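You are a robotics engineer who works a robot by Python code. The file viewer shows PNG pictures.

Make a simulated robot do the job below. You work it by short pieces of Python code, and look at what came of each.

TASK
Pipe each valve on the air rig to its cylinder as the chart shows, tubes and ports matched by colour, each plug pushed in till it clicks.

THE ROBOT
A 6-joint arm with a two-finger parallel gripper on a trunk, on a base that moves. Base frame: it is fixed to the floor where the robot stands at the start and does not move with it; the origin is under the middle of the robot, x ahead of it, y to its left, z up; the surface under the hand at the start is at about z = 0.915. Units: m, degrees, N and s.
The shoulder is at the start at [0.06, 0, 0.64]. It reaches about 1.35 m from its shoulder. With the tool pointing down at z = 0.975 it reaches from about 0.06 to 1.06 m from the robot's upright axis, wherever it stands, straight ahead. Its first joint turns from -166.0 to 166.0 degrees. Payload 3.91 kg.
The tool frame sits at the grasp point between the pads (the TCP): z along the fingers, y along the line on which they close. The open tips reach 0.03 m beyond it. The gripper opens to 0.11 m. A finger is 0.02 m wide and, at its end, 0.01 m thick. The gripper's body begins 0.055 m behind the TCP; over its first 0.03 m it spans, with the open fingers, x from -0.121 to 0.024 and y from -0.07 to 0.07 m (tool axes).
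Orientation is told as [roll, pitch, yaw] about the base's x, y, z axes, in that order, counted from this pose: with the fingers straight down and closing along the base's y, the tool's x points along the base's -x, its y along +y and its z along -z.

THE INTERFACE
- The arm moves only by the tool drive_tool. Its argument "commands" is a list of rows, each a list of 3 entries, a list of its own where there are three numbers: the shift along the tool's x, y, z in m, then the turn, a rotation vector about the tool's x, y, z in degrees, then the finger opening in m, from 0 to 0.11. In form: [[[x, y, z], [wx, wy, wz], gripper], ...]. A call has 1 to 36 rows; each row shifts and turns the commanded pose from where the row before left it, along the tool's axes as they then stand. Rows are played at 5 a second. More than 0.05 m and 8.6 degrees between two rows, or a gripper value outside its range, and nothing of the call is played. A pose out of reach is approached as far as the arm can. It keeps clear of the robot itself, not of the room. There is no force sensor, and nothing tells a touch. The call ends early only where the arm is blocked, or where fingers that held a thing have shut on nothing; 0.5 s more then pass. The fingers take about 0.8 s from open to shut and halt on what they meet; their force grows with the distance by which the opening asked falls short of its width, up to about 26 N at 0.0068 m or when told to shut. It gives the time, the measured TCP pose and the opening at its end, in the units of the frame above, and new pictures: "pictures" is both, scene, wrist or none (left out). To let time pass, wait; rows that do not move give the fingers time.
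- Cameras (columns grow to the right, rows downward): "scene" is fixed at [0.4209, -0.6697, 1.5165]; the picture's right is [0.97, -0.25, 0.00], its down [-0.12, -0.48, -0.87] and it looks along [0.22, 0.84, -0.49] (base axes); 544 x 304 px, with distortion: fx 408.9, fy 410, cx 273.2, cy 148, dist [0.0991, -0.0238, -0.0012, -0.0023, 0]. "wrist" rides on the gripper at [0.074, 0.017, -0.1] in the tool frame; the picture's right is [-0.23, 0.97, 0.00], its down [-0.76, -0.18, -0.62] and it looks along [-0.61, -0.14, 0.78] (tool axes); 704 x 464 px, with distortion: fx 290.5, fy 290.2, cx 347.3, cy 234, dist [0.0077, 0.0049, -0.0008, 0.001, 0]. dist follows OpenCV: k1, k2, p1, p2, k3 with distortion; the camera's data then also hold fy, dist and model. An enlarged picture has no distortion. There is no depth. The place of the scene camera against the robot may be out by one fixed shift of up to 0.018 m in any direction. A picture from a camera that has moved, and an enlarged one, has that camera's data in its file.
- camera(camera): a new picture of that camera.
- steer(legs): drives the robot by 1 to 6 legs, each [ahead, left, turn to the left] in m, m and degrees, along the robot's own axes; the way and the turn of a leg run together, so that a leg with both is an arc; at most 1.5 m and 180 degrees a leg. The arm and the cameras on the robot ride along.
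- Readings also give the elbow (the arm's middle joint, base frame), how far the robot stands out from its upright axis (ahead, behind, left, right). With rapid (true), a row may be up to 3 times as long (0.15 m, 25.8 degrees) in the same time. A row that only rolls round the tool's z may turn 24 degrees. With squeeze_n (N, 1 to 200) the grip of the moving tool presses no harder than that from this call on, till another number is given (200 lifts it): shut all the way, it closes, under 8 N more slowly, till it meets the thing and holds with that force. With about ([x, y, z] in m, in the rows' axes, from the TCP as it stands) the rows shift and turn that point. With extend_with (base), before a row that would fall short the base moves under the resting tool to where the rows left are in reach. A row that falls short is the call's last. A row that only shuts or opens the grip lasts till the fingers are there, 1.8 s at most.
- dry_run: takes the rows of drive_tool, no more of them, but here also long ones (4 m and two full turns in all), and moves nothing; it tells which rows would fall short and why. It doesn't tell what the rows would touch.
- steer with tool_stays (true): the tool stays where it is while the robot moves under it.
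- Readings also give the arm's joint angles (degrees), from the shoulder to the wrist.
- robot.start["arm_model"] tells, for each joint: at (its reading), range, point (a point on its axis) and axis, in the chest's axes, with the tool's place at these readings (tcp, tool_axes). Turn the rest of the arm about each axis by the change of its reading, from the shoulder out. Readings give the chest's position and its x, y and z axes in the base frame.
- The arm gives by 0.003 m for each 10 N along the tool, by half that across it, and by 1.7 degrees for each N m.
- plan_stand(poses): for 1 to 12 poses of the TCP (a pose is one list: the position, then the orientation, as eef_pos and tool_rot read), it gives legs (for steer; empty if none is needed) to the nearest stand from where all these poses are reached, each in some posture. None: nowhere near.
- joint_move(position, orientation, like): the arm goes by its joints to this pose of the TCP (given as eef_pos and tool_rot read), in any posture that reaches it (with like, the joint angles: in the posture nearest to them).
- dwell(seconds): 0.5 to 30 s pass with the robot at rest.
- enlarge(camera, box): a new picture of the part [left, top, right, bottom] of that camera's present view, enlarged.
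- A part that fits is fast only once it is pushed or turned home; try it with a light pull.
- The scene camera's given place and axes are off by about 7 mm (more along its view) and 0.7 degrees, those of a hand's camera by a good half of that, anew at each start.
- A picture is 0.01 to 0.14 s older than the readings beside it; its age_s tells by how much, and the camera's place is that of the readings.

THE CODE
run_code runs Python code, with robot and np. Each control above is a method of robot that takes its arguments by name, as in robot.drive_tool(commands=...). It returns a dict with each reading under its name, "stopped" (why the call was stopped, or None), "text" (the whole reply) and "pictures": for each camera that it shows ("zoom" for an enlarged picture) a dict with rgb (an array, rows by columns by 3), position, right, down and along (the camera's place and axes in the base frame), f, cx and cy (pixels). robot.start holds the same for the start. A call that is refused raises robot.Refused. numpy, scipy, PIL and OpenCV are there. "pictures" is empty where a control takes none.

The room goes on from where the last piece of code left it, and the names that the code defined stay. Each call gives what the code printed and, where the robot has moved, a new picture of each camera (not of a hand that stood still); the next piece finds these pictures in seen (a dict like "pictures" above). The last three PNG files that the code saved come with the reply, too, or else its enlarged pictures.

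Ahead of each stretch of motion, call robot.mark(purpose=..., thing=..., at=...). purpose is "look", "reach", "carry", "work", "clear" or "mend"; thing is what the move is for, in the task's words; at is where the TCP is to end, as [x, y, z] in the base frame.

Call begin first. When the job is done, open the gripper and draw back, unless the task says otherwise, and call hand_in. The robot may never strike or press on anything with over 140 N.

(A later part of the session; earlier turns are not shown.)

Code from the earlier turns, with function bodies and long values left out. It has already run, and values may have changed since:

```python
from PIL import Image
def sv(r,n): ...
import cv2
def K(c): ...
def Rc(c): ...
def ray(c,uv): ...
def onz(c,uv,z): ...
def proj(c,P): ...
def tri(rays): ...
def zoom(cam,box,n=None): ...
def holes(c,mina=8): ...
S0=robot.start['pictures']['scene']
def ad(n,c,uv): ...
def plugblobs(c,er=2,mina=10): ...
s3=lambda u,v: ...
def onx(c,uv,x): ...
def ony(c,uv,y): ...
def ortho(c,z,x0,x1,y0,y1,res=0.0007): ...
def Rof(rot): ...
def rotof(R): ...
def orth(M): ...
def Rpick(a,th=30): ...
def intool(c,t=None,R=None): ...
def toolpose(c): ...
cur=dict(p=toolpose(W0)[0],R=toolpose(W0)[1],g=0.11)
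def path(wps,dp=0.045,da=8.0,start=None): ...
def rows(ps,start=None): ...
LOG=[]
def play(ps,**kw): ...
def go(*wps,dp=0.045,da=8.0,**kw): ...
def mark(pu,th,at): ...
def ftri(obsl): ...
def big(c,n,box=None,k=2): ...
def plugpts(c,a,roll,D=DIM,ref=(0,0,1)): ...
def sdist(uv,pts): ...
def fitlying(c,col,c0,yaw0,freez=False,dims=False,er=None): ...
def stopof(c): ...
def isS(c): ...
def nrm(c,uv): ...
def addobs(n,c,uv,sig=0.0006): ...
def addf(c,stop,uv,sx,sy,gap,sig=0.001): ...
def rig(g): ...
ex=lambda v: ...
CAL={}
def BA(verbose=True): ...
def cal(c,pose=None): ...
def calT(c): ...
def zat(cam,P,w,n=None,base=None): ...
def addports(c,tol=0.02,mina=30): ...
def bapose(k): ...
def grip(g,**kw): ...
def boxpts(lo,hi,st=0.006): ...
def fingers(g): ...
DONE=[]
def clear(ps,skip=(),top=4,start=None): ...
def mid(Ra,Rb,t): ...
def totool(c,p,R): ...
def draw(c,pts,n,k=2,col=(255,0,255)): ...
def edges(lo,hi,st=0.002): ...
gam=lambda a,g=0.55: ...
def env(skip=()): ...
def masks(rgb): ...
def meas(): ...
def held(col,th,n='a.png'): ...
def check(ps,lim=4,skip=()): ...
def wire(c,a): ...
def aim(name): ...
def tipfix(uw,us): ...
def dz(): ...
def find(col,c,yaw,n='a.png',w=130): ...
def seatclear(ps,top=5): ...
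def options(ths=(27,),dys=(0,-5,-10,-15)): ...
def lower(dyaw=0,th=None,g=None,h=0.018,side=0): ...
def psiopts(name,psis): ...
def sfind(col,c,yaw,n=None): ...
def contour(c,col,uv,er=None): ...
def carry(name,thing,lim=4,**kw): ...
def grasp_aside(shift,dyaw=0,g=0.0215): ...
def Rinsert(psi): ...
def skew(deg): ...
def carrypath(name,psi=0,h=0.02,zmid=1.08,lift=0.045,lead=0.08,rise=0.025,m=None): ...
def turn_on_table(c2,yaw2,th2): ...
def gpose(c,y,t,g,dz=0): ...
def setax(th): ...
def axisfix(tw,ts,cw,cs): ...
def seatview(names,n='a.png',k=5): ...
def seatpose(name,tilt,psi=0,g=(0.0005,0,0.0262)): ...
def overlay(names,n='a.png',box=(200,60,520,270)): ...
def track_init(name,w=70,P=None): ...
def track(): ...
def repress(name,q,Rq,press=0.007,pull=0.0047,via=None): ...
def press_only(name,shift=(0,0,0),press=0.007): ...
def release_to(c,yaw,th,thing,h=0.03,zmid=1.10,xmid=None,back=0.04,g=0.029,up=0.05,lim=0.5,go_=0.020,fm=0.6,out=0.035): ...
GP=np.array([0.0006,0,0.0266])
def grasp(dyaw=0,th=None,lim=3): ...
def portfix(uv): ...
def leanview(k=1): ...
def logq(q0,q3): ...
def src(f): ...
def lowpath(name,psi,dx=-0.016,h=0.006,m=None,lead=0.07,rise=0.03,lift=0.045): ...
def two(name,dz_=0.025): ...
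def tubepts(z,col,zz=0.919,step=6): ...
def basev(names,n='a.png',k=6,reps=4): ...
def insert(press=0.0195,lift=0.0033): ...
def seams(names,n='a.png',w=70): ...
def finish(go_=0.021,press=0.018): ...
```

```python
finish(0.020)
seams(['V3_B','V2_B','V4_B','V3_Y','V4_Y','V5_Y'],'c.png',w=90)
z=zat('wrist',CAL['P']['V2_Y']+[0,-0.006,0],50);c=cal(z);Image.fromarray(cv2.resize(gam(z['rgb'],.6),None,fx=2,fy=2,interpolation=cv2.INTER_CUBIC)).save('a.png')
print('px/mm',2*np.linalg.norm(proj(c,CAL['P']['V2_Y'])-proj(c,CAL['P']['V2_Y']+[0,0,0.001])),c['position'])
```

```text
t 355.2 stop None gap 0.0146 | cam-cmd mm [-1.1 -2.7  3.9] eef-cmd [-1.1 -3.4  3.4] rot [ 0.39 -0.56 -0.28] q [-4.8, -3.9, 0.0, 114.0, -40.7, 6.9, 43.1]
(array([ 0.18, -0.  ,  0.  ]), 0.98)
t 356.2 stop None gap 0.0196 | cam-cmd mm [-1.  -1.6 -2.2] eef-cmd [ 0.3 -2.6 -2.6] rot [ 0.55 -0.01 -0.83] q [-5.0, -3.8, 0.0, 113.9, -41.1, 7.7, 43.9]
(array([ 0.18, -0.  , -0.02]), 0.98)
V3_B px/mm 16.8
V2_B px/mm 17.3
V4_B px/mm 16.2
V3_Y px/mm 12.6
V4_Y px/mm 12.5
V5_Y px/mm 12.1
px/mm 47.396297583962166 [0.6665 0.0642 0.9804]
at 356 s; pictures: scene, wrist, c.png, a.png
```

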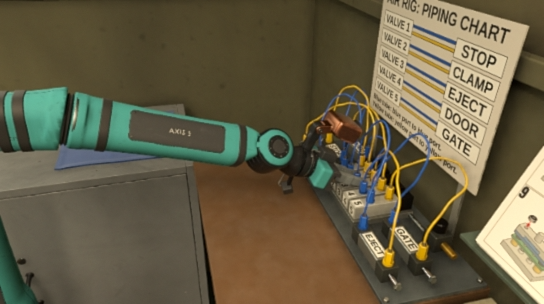

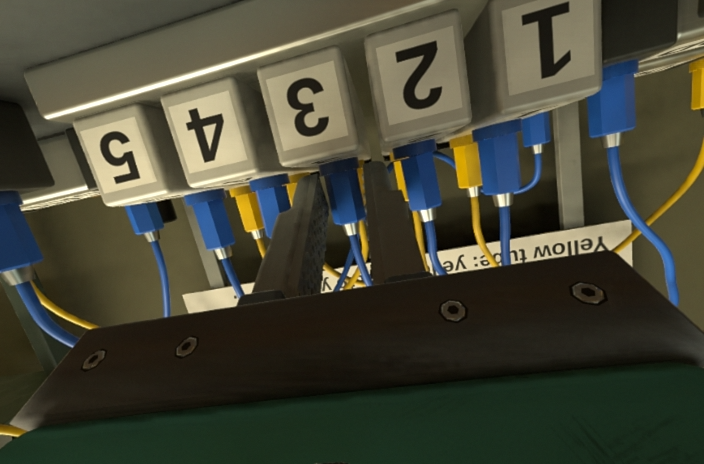

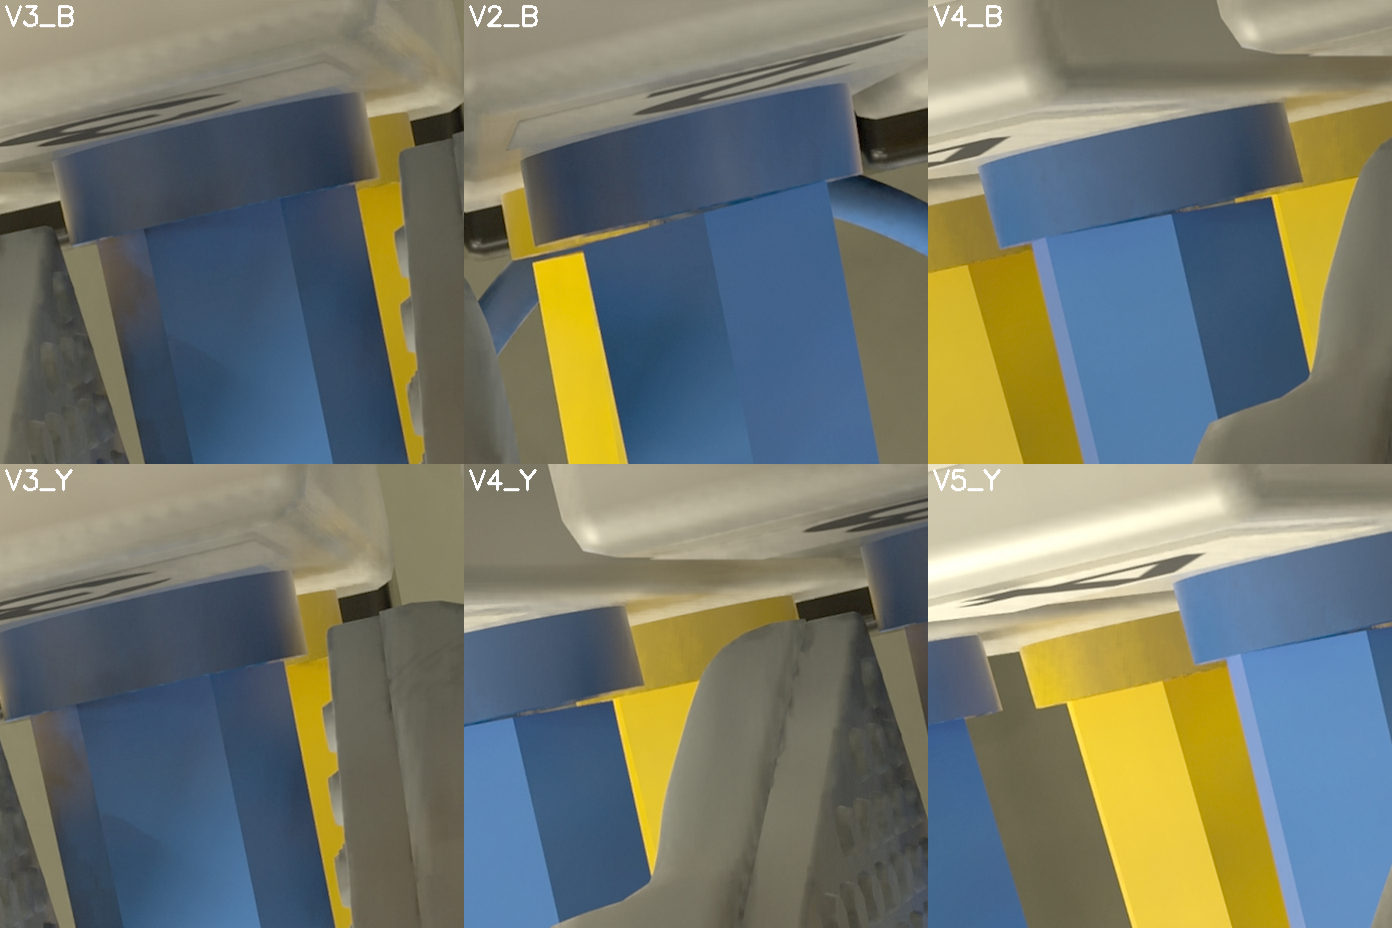

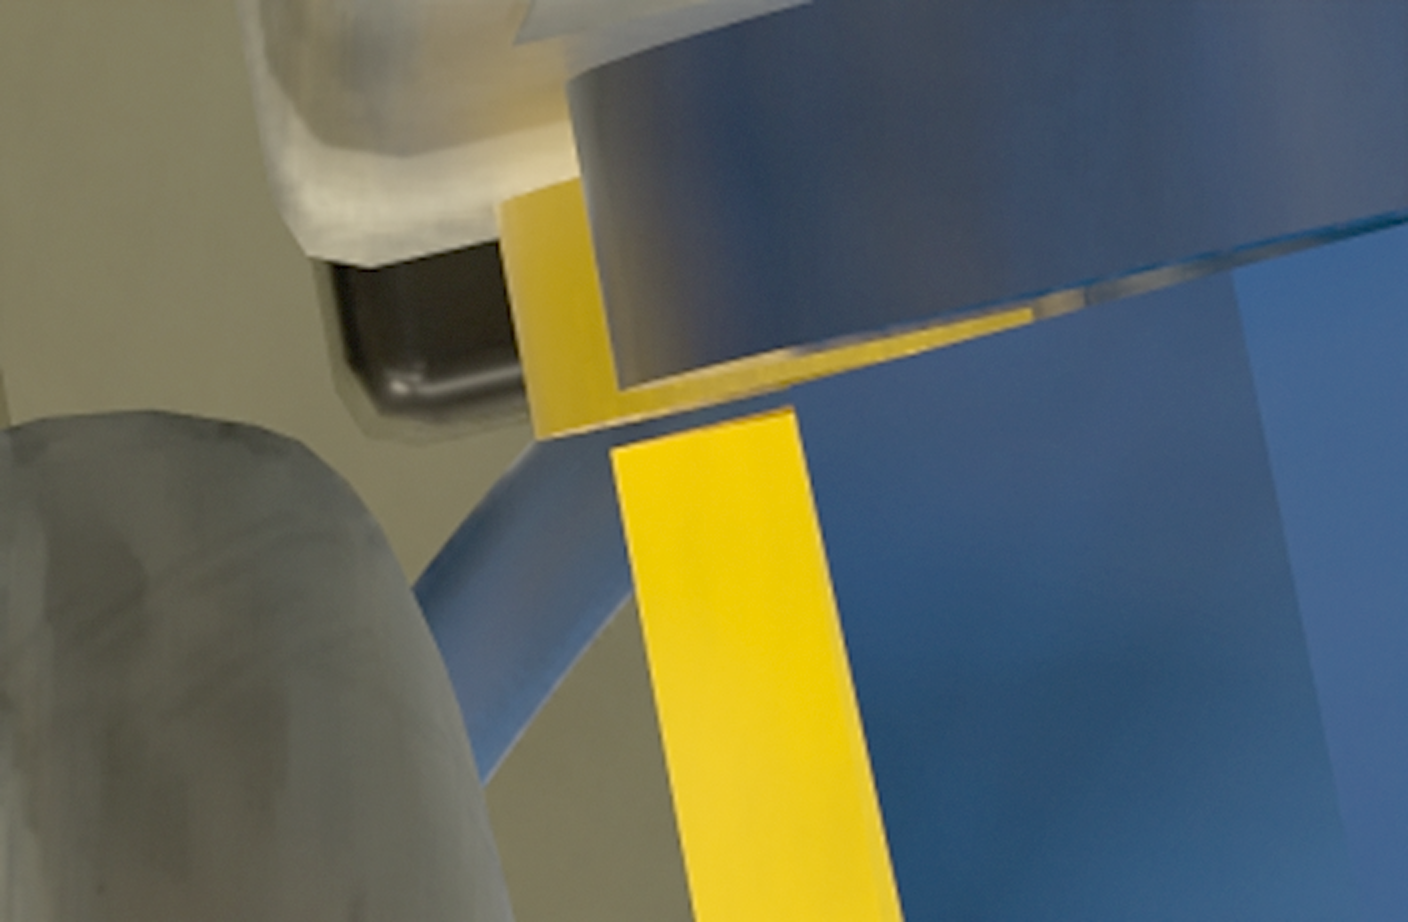

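```python
R=cur['R'];w1=cur['p']-R[:,2]*0.04;e=np.array([0.62,0.047,1.085]);Re=Rof([0,-45,0])
ps=path([(w1,R,0.02)],dp=0.036)+path([(w1+[-0.04,0,0.02],R,0.025),(e,Re,0.07)],start=dict(p=w1,R=R,g=0.02))
check(ps,lim=0.5,skip=['V3_B']);mark('clear','air rig',e);play(ps)
z=zoom('scene',[280,60,490,290]);Image.fromarray(cv2.resize(gam(z['rgb'],.75),None,fx=2.5,fy=2.5,interpolation=cv2.INTER_CUBIC)).save('a.png')
basev([f'V{i}_{c}' for c in 'YB' for i in range(1,6)],'b.png',k=4)
basev([f'{n}_{c}' for c in 'YB' for n in('STOP','CLAMP','EJECT','DOOR','GATE')],'c.png',k=4);print(len(DONE),sorted(DONE))
```

```text
6 [(('fing', 'plugV2_B'), 4.2, 0), (('fing', 'portV3_B'), 4.7, 0), (('fing', 'portV2_B'), 5.7, 0), (('fing', 'valves'), 8.7, 0)] every row is in reach
t 358.1 stop None gap 0.07 | cam-cmd mm [-1.4 -3.6 -0.8] eef-cmd [-1.9 -2.3 -4.6] rot [ 0.47 -0.14 -0.69] q [-6.3, -17.7, 0.0, 111.5, -7.0, 41.2, 10.5]
20 ['CLAMP_B', 'CLAMP_Y', 'DOOR_B', 'DOOR_Y', 'EJECT_B', 'EJECT_Y', 'GATE_B', 'GATE_Y', 'STOP_B', 'STOP_Y', 'V1_B', 'V1_Y', 'V2_B', 'V2_Y', 'V3_B', 'V3_Y', 'V4_B', 'V4_Y', 'V5_B', 'V5_Y']
at 358 s; pictures: scene, wrist, a.png, b.png, c.png
```

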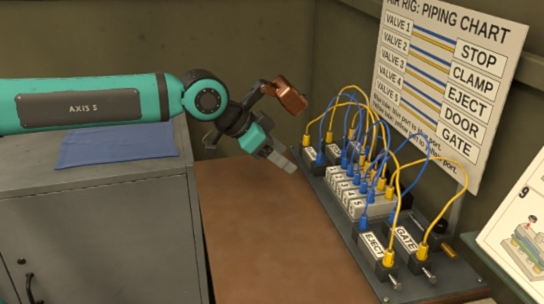

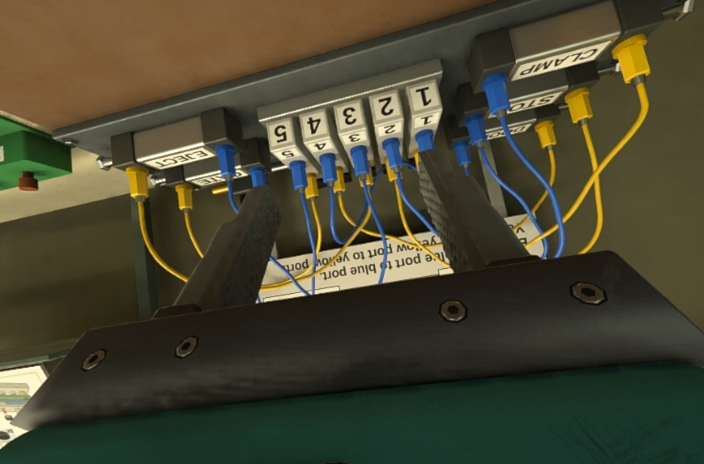

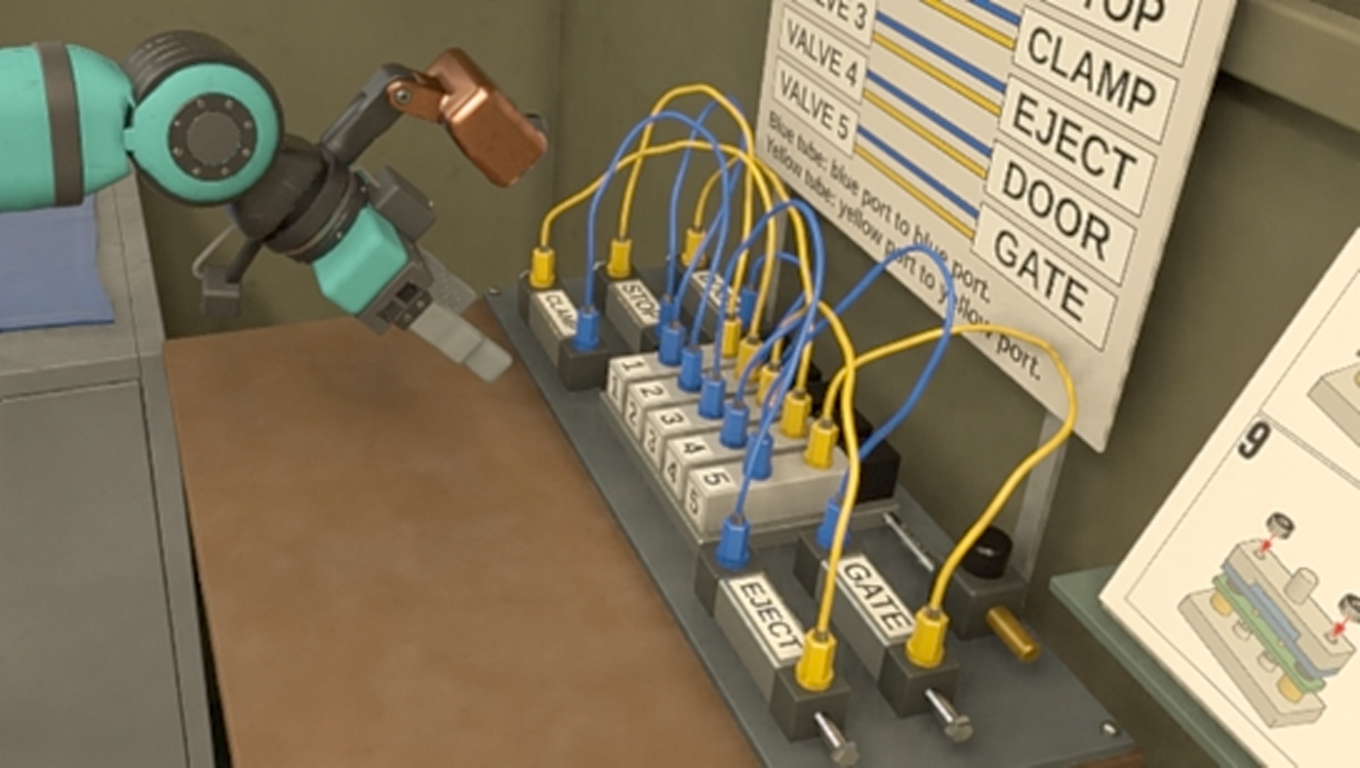

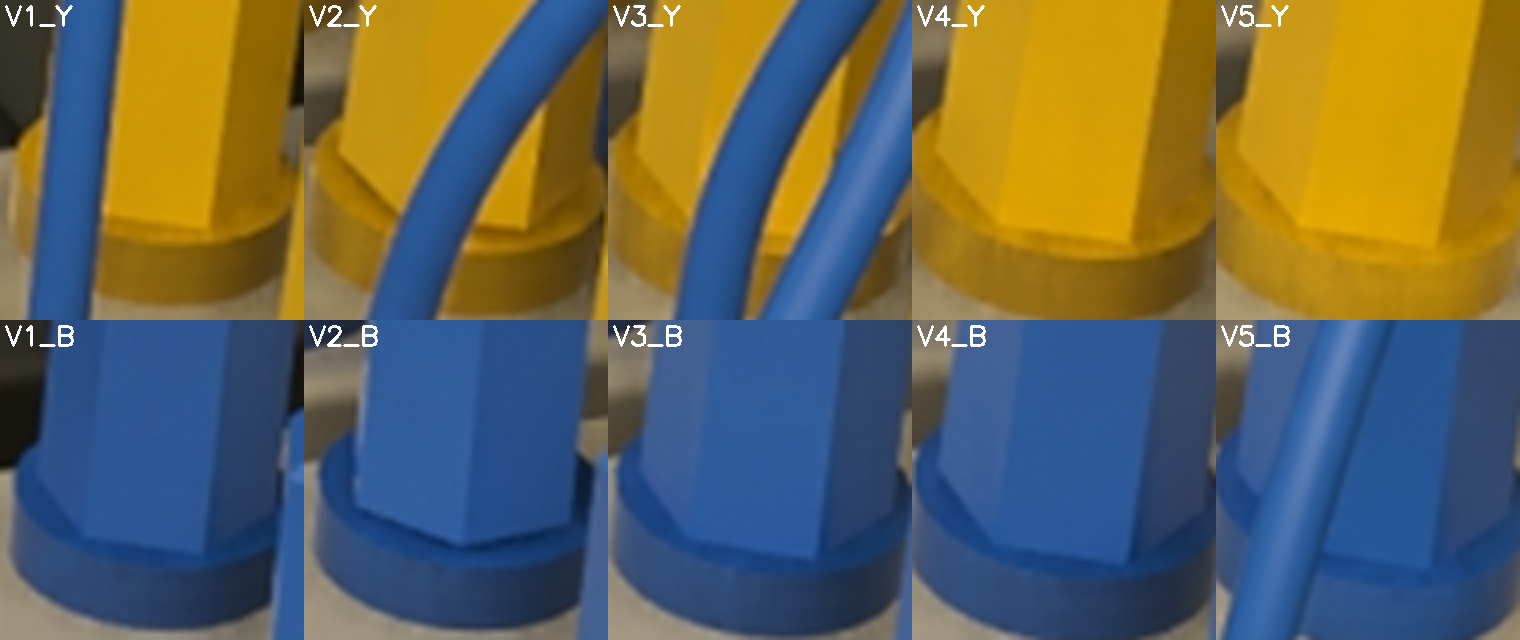

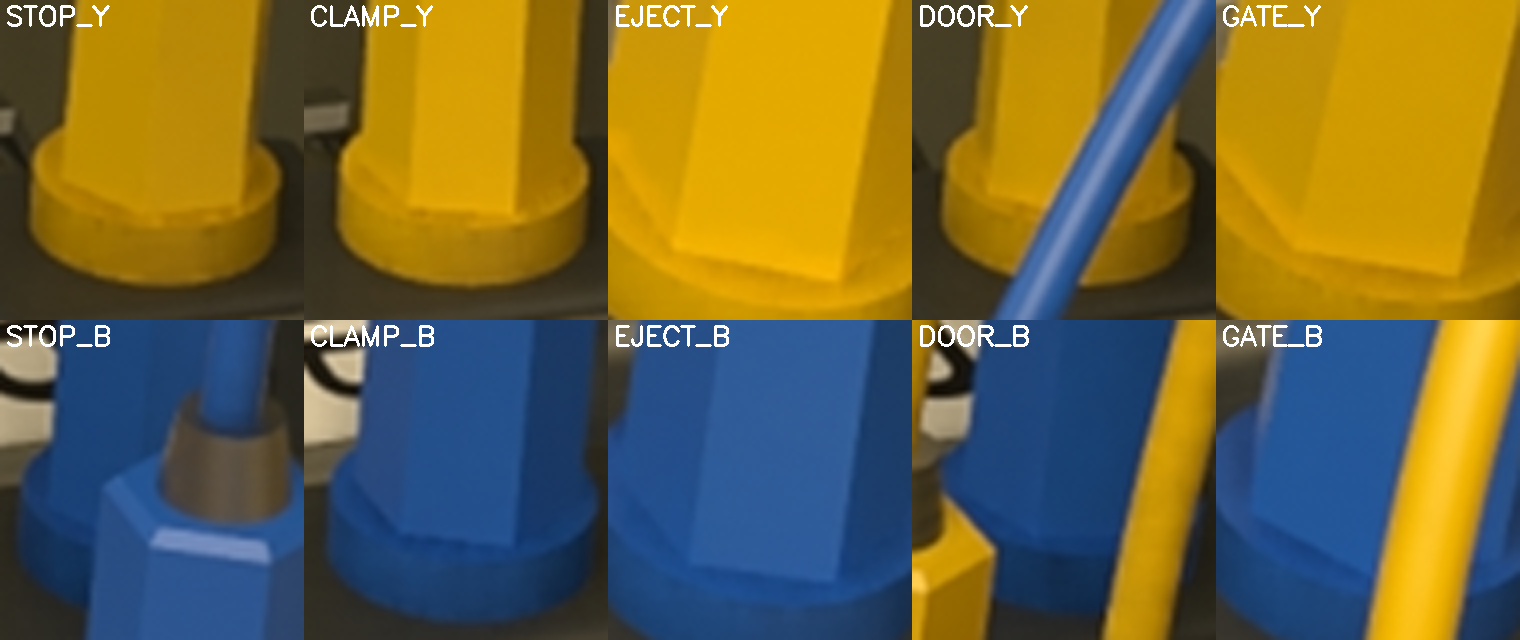

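```python
c=robot.camera(camera='scene')['pictures']['scene']
d=np.clip(np.abs(c['rgb'].astype(int)-S0['rgb'].astype(int))*3,0,255).astype(np.uint8)
Image.fromarray(cv2.resize(np.concatenate([S0['rgb'],c['rgb'],d],0),None,fx=1.5,fy=1.5)).save('a.png')
```

```text
at 358 s; pictures: a.png
```

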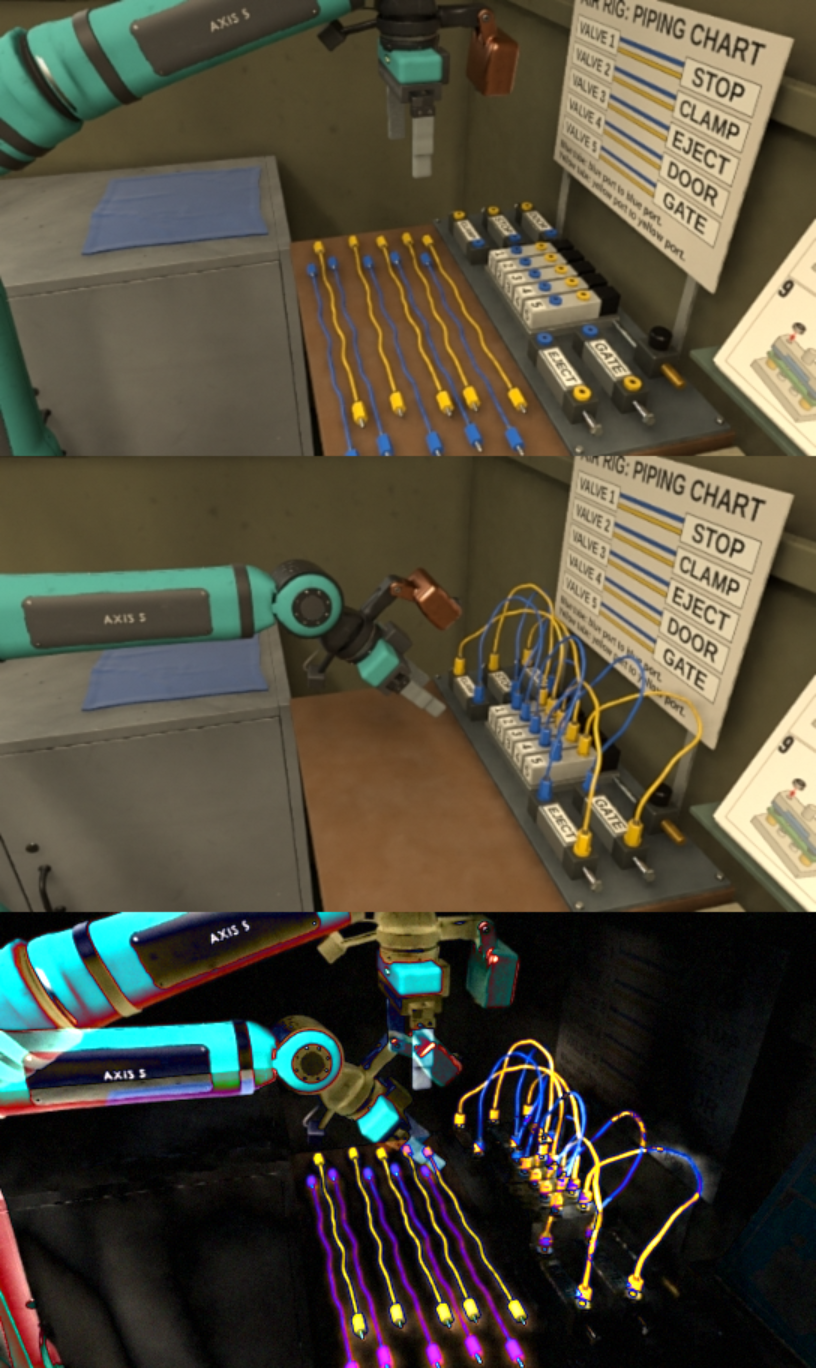

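Request:
hand_in()

```text
Handed in.
```

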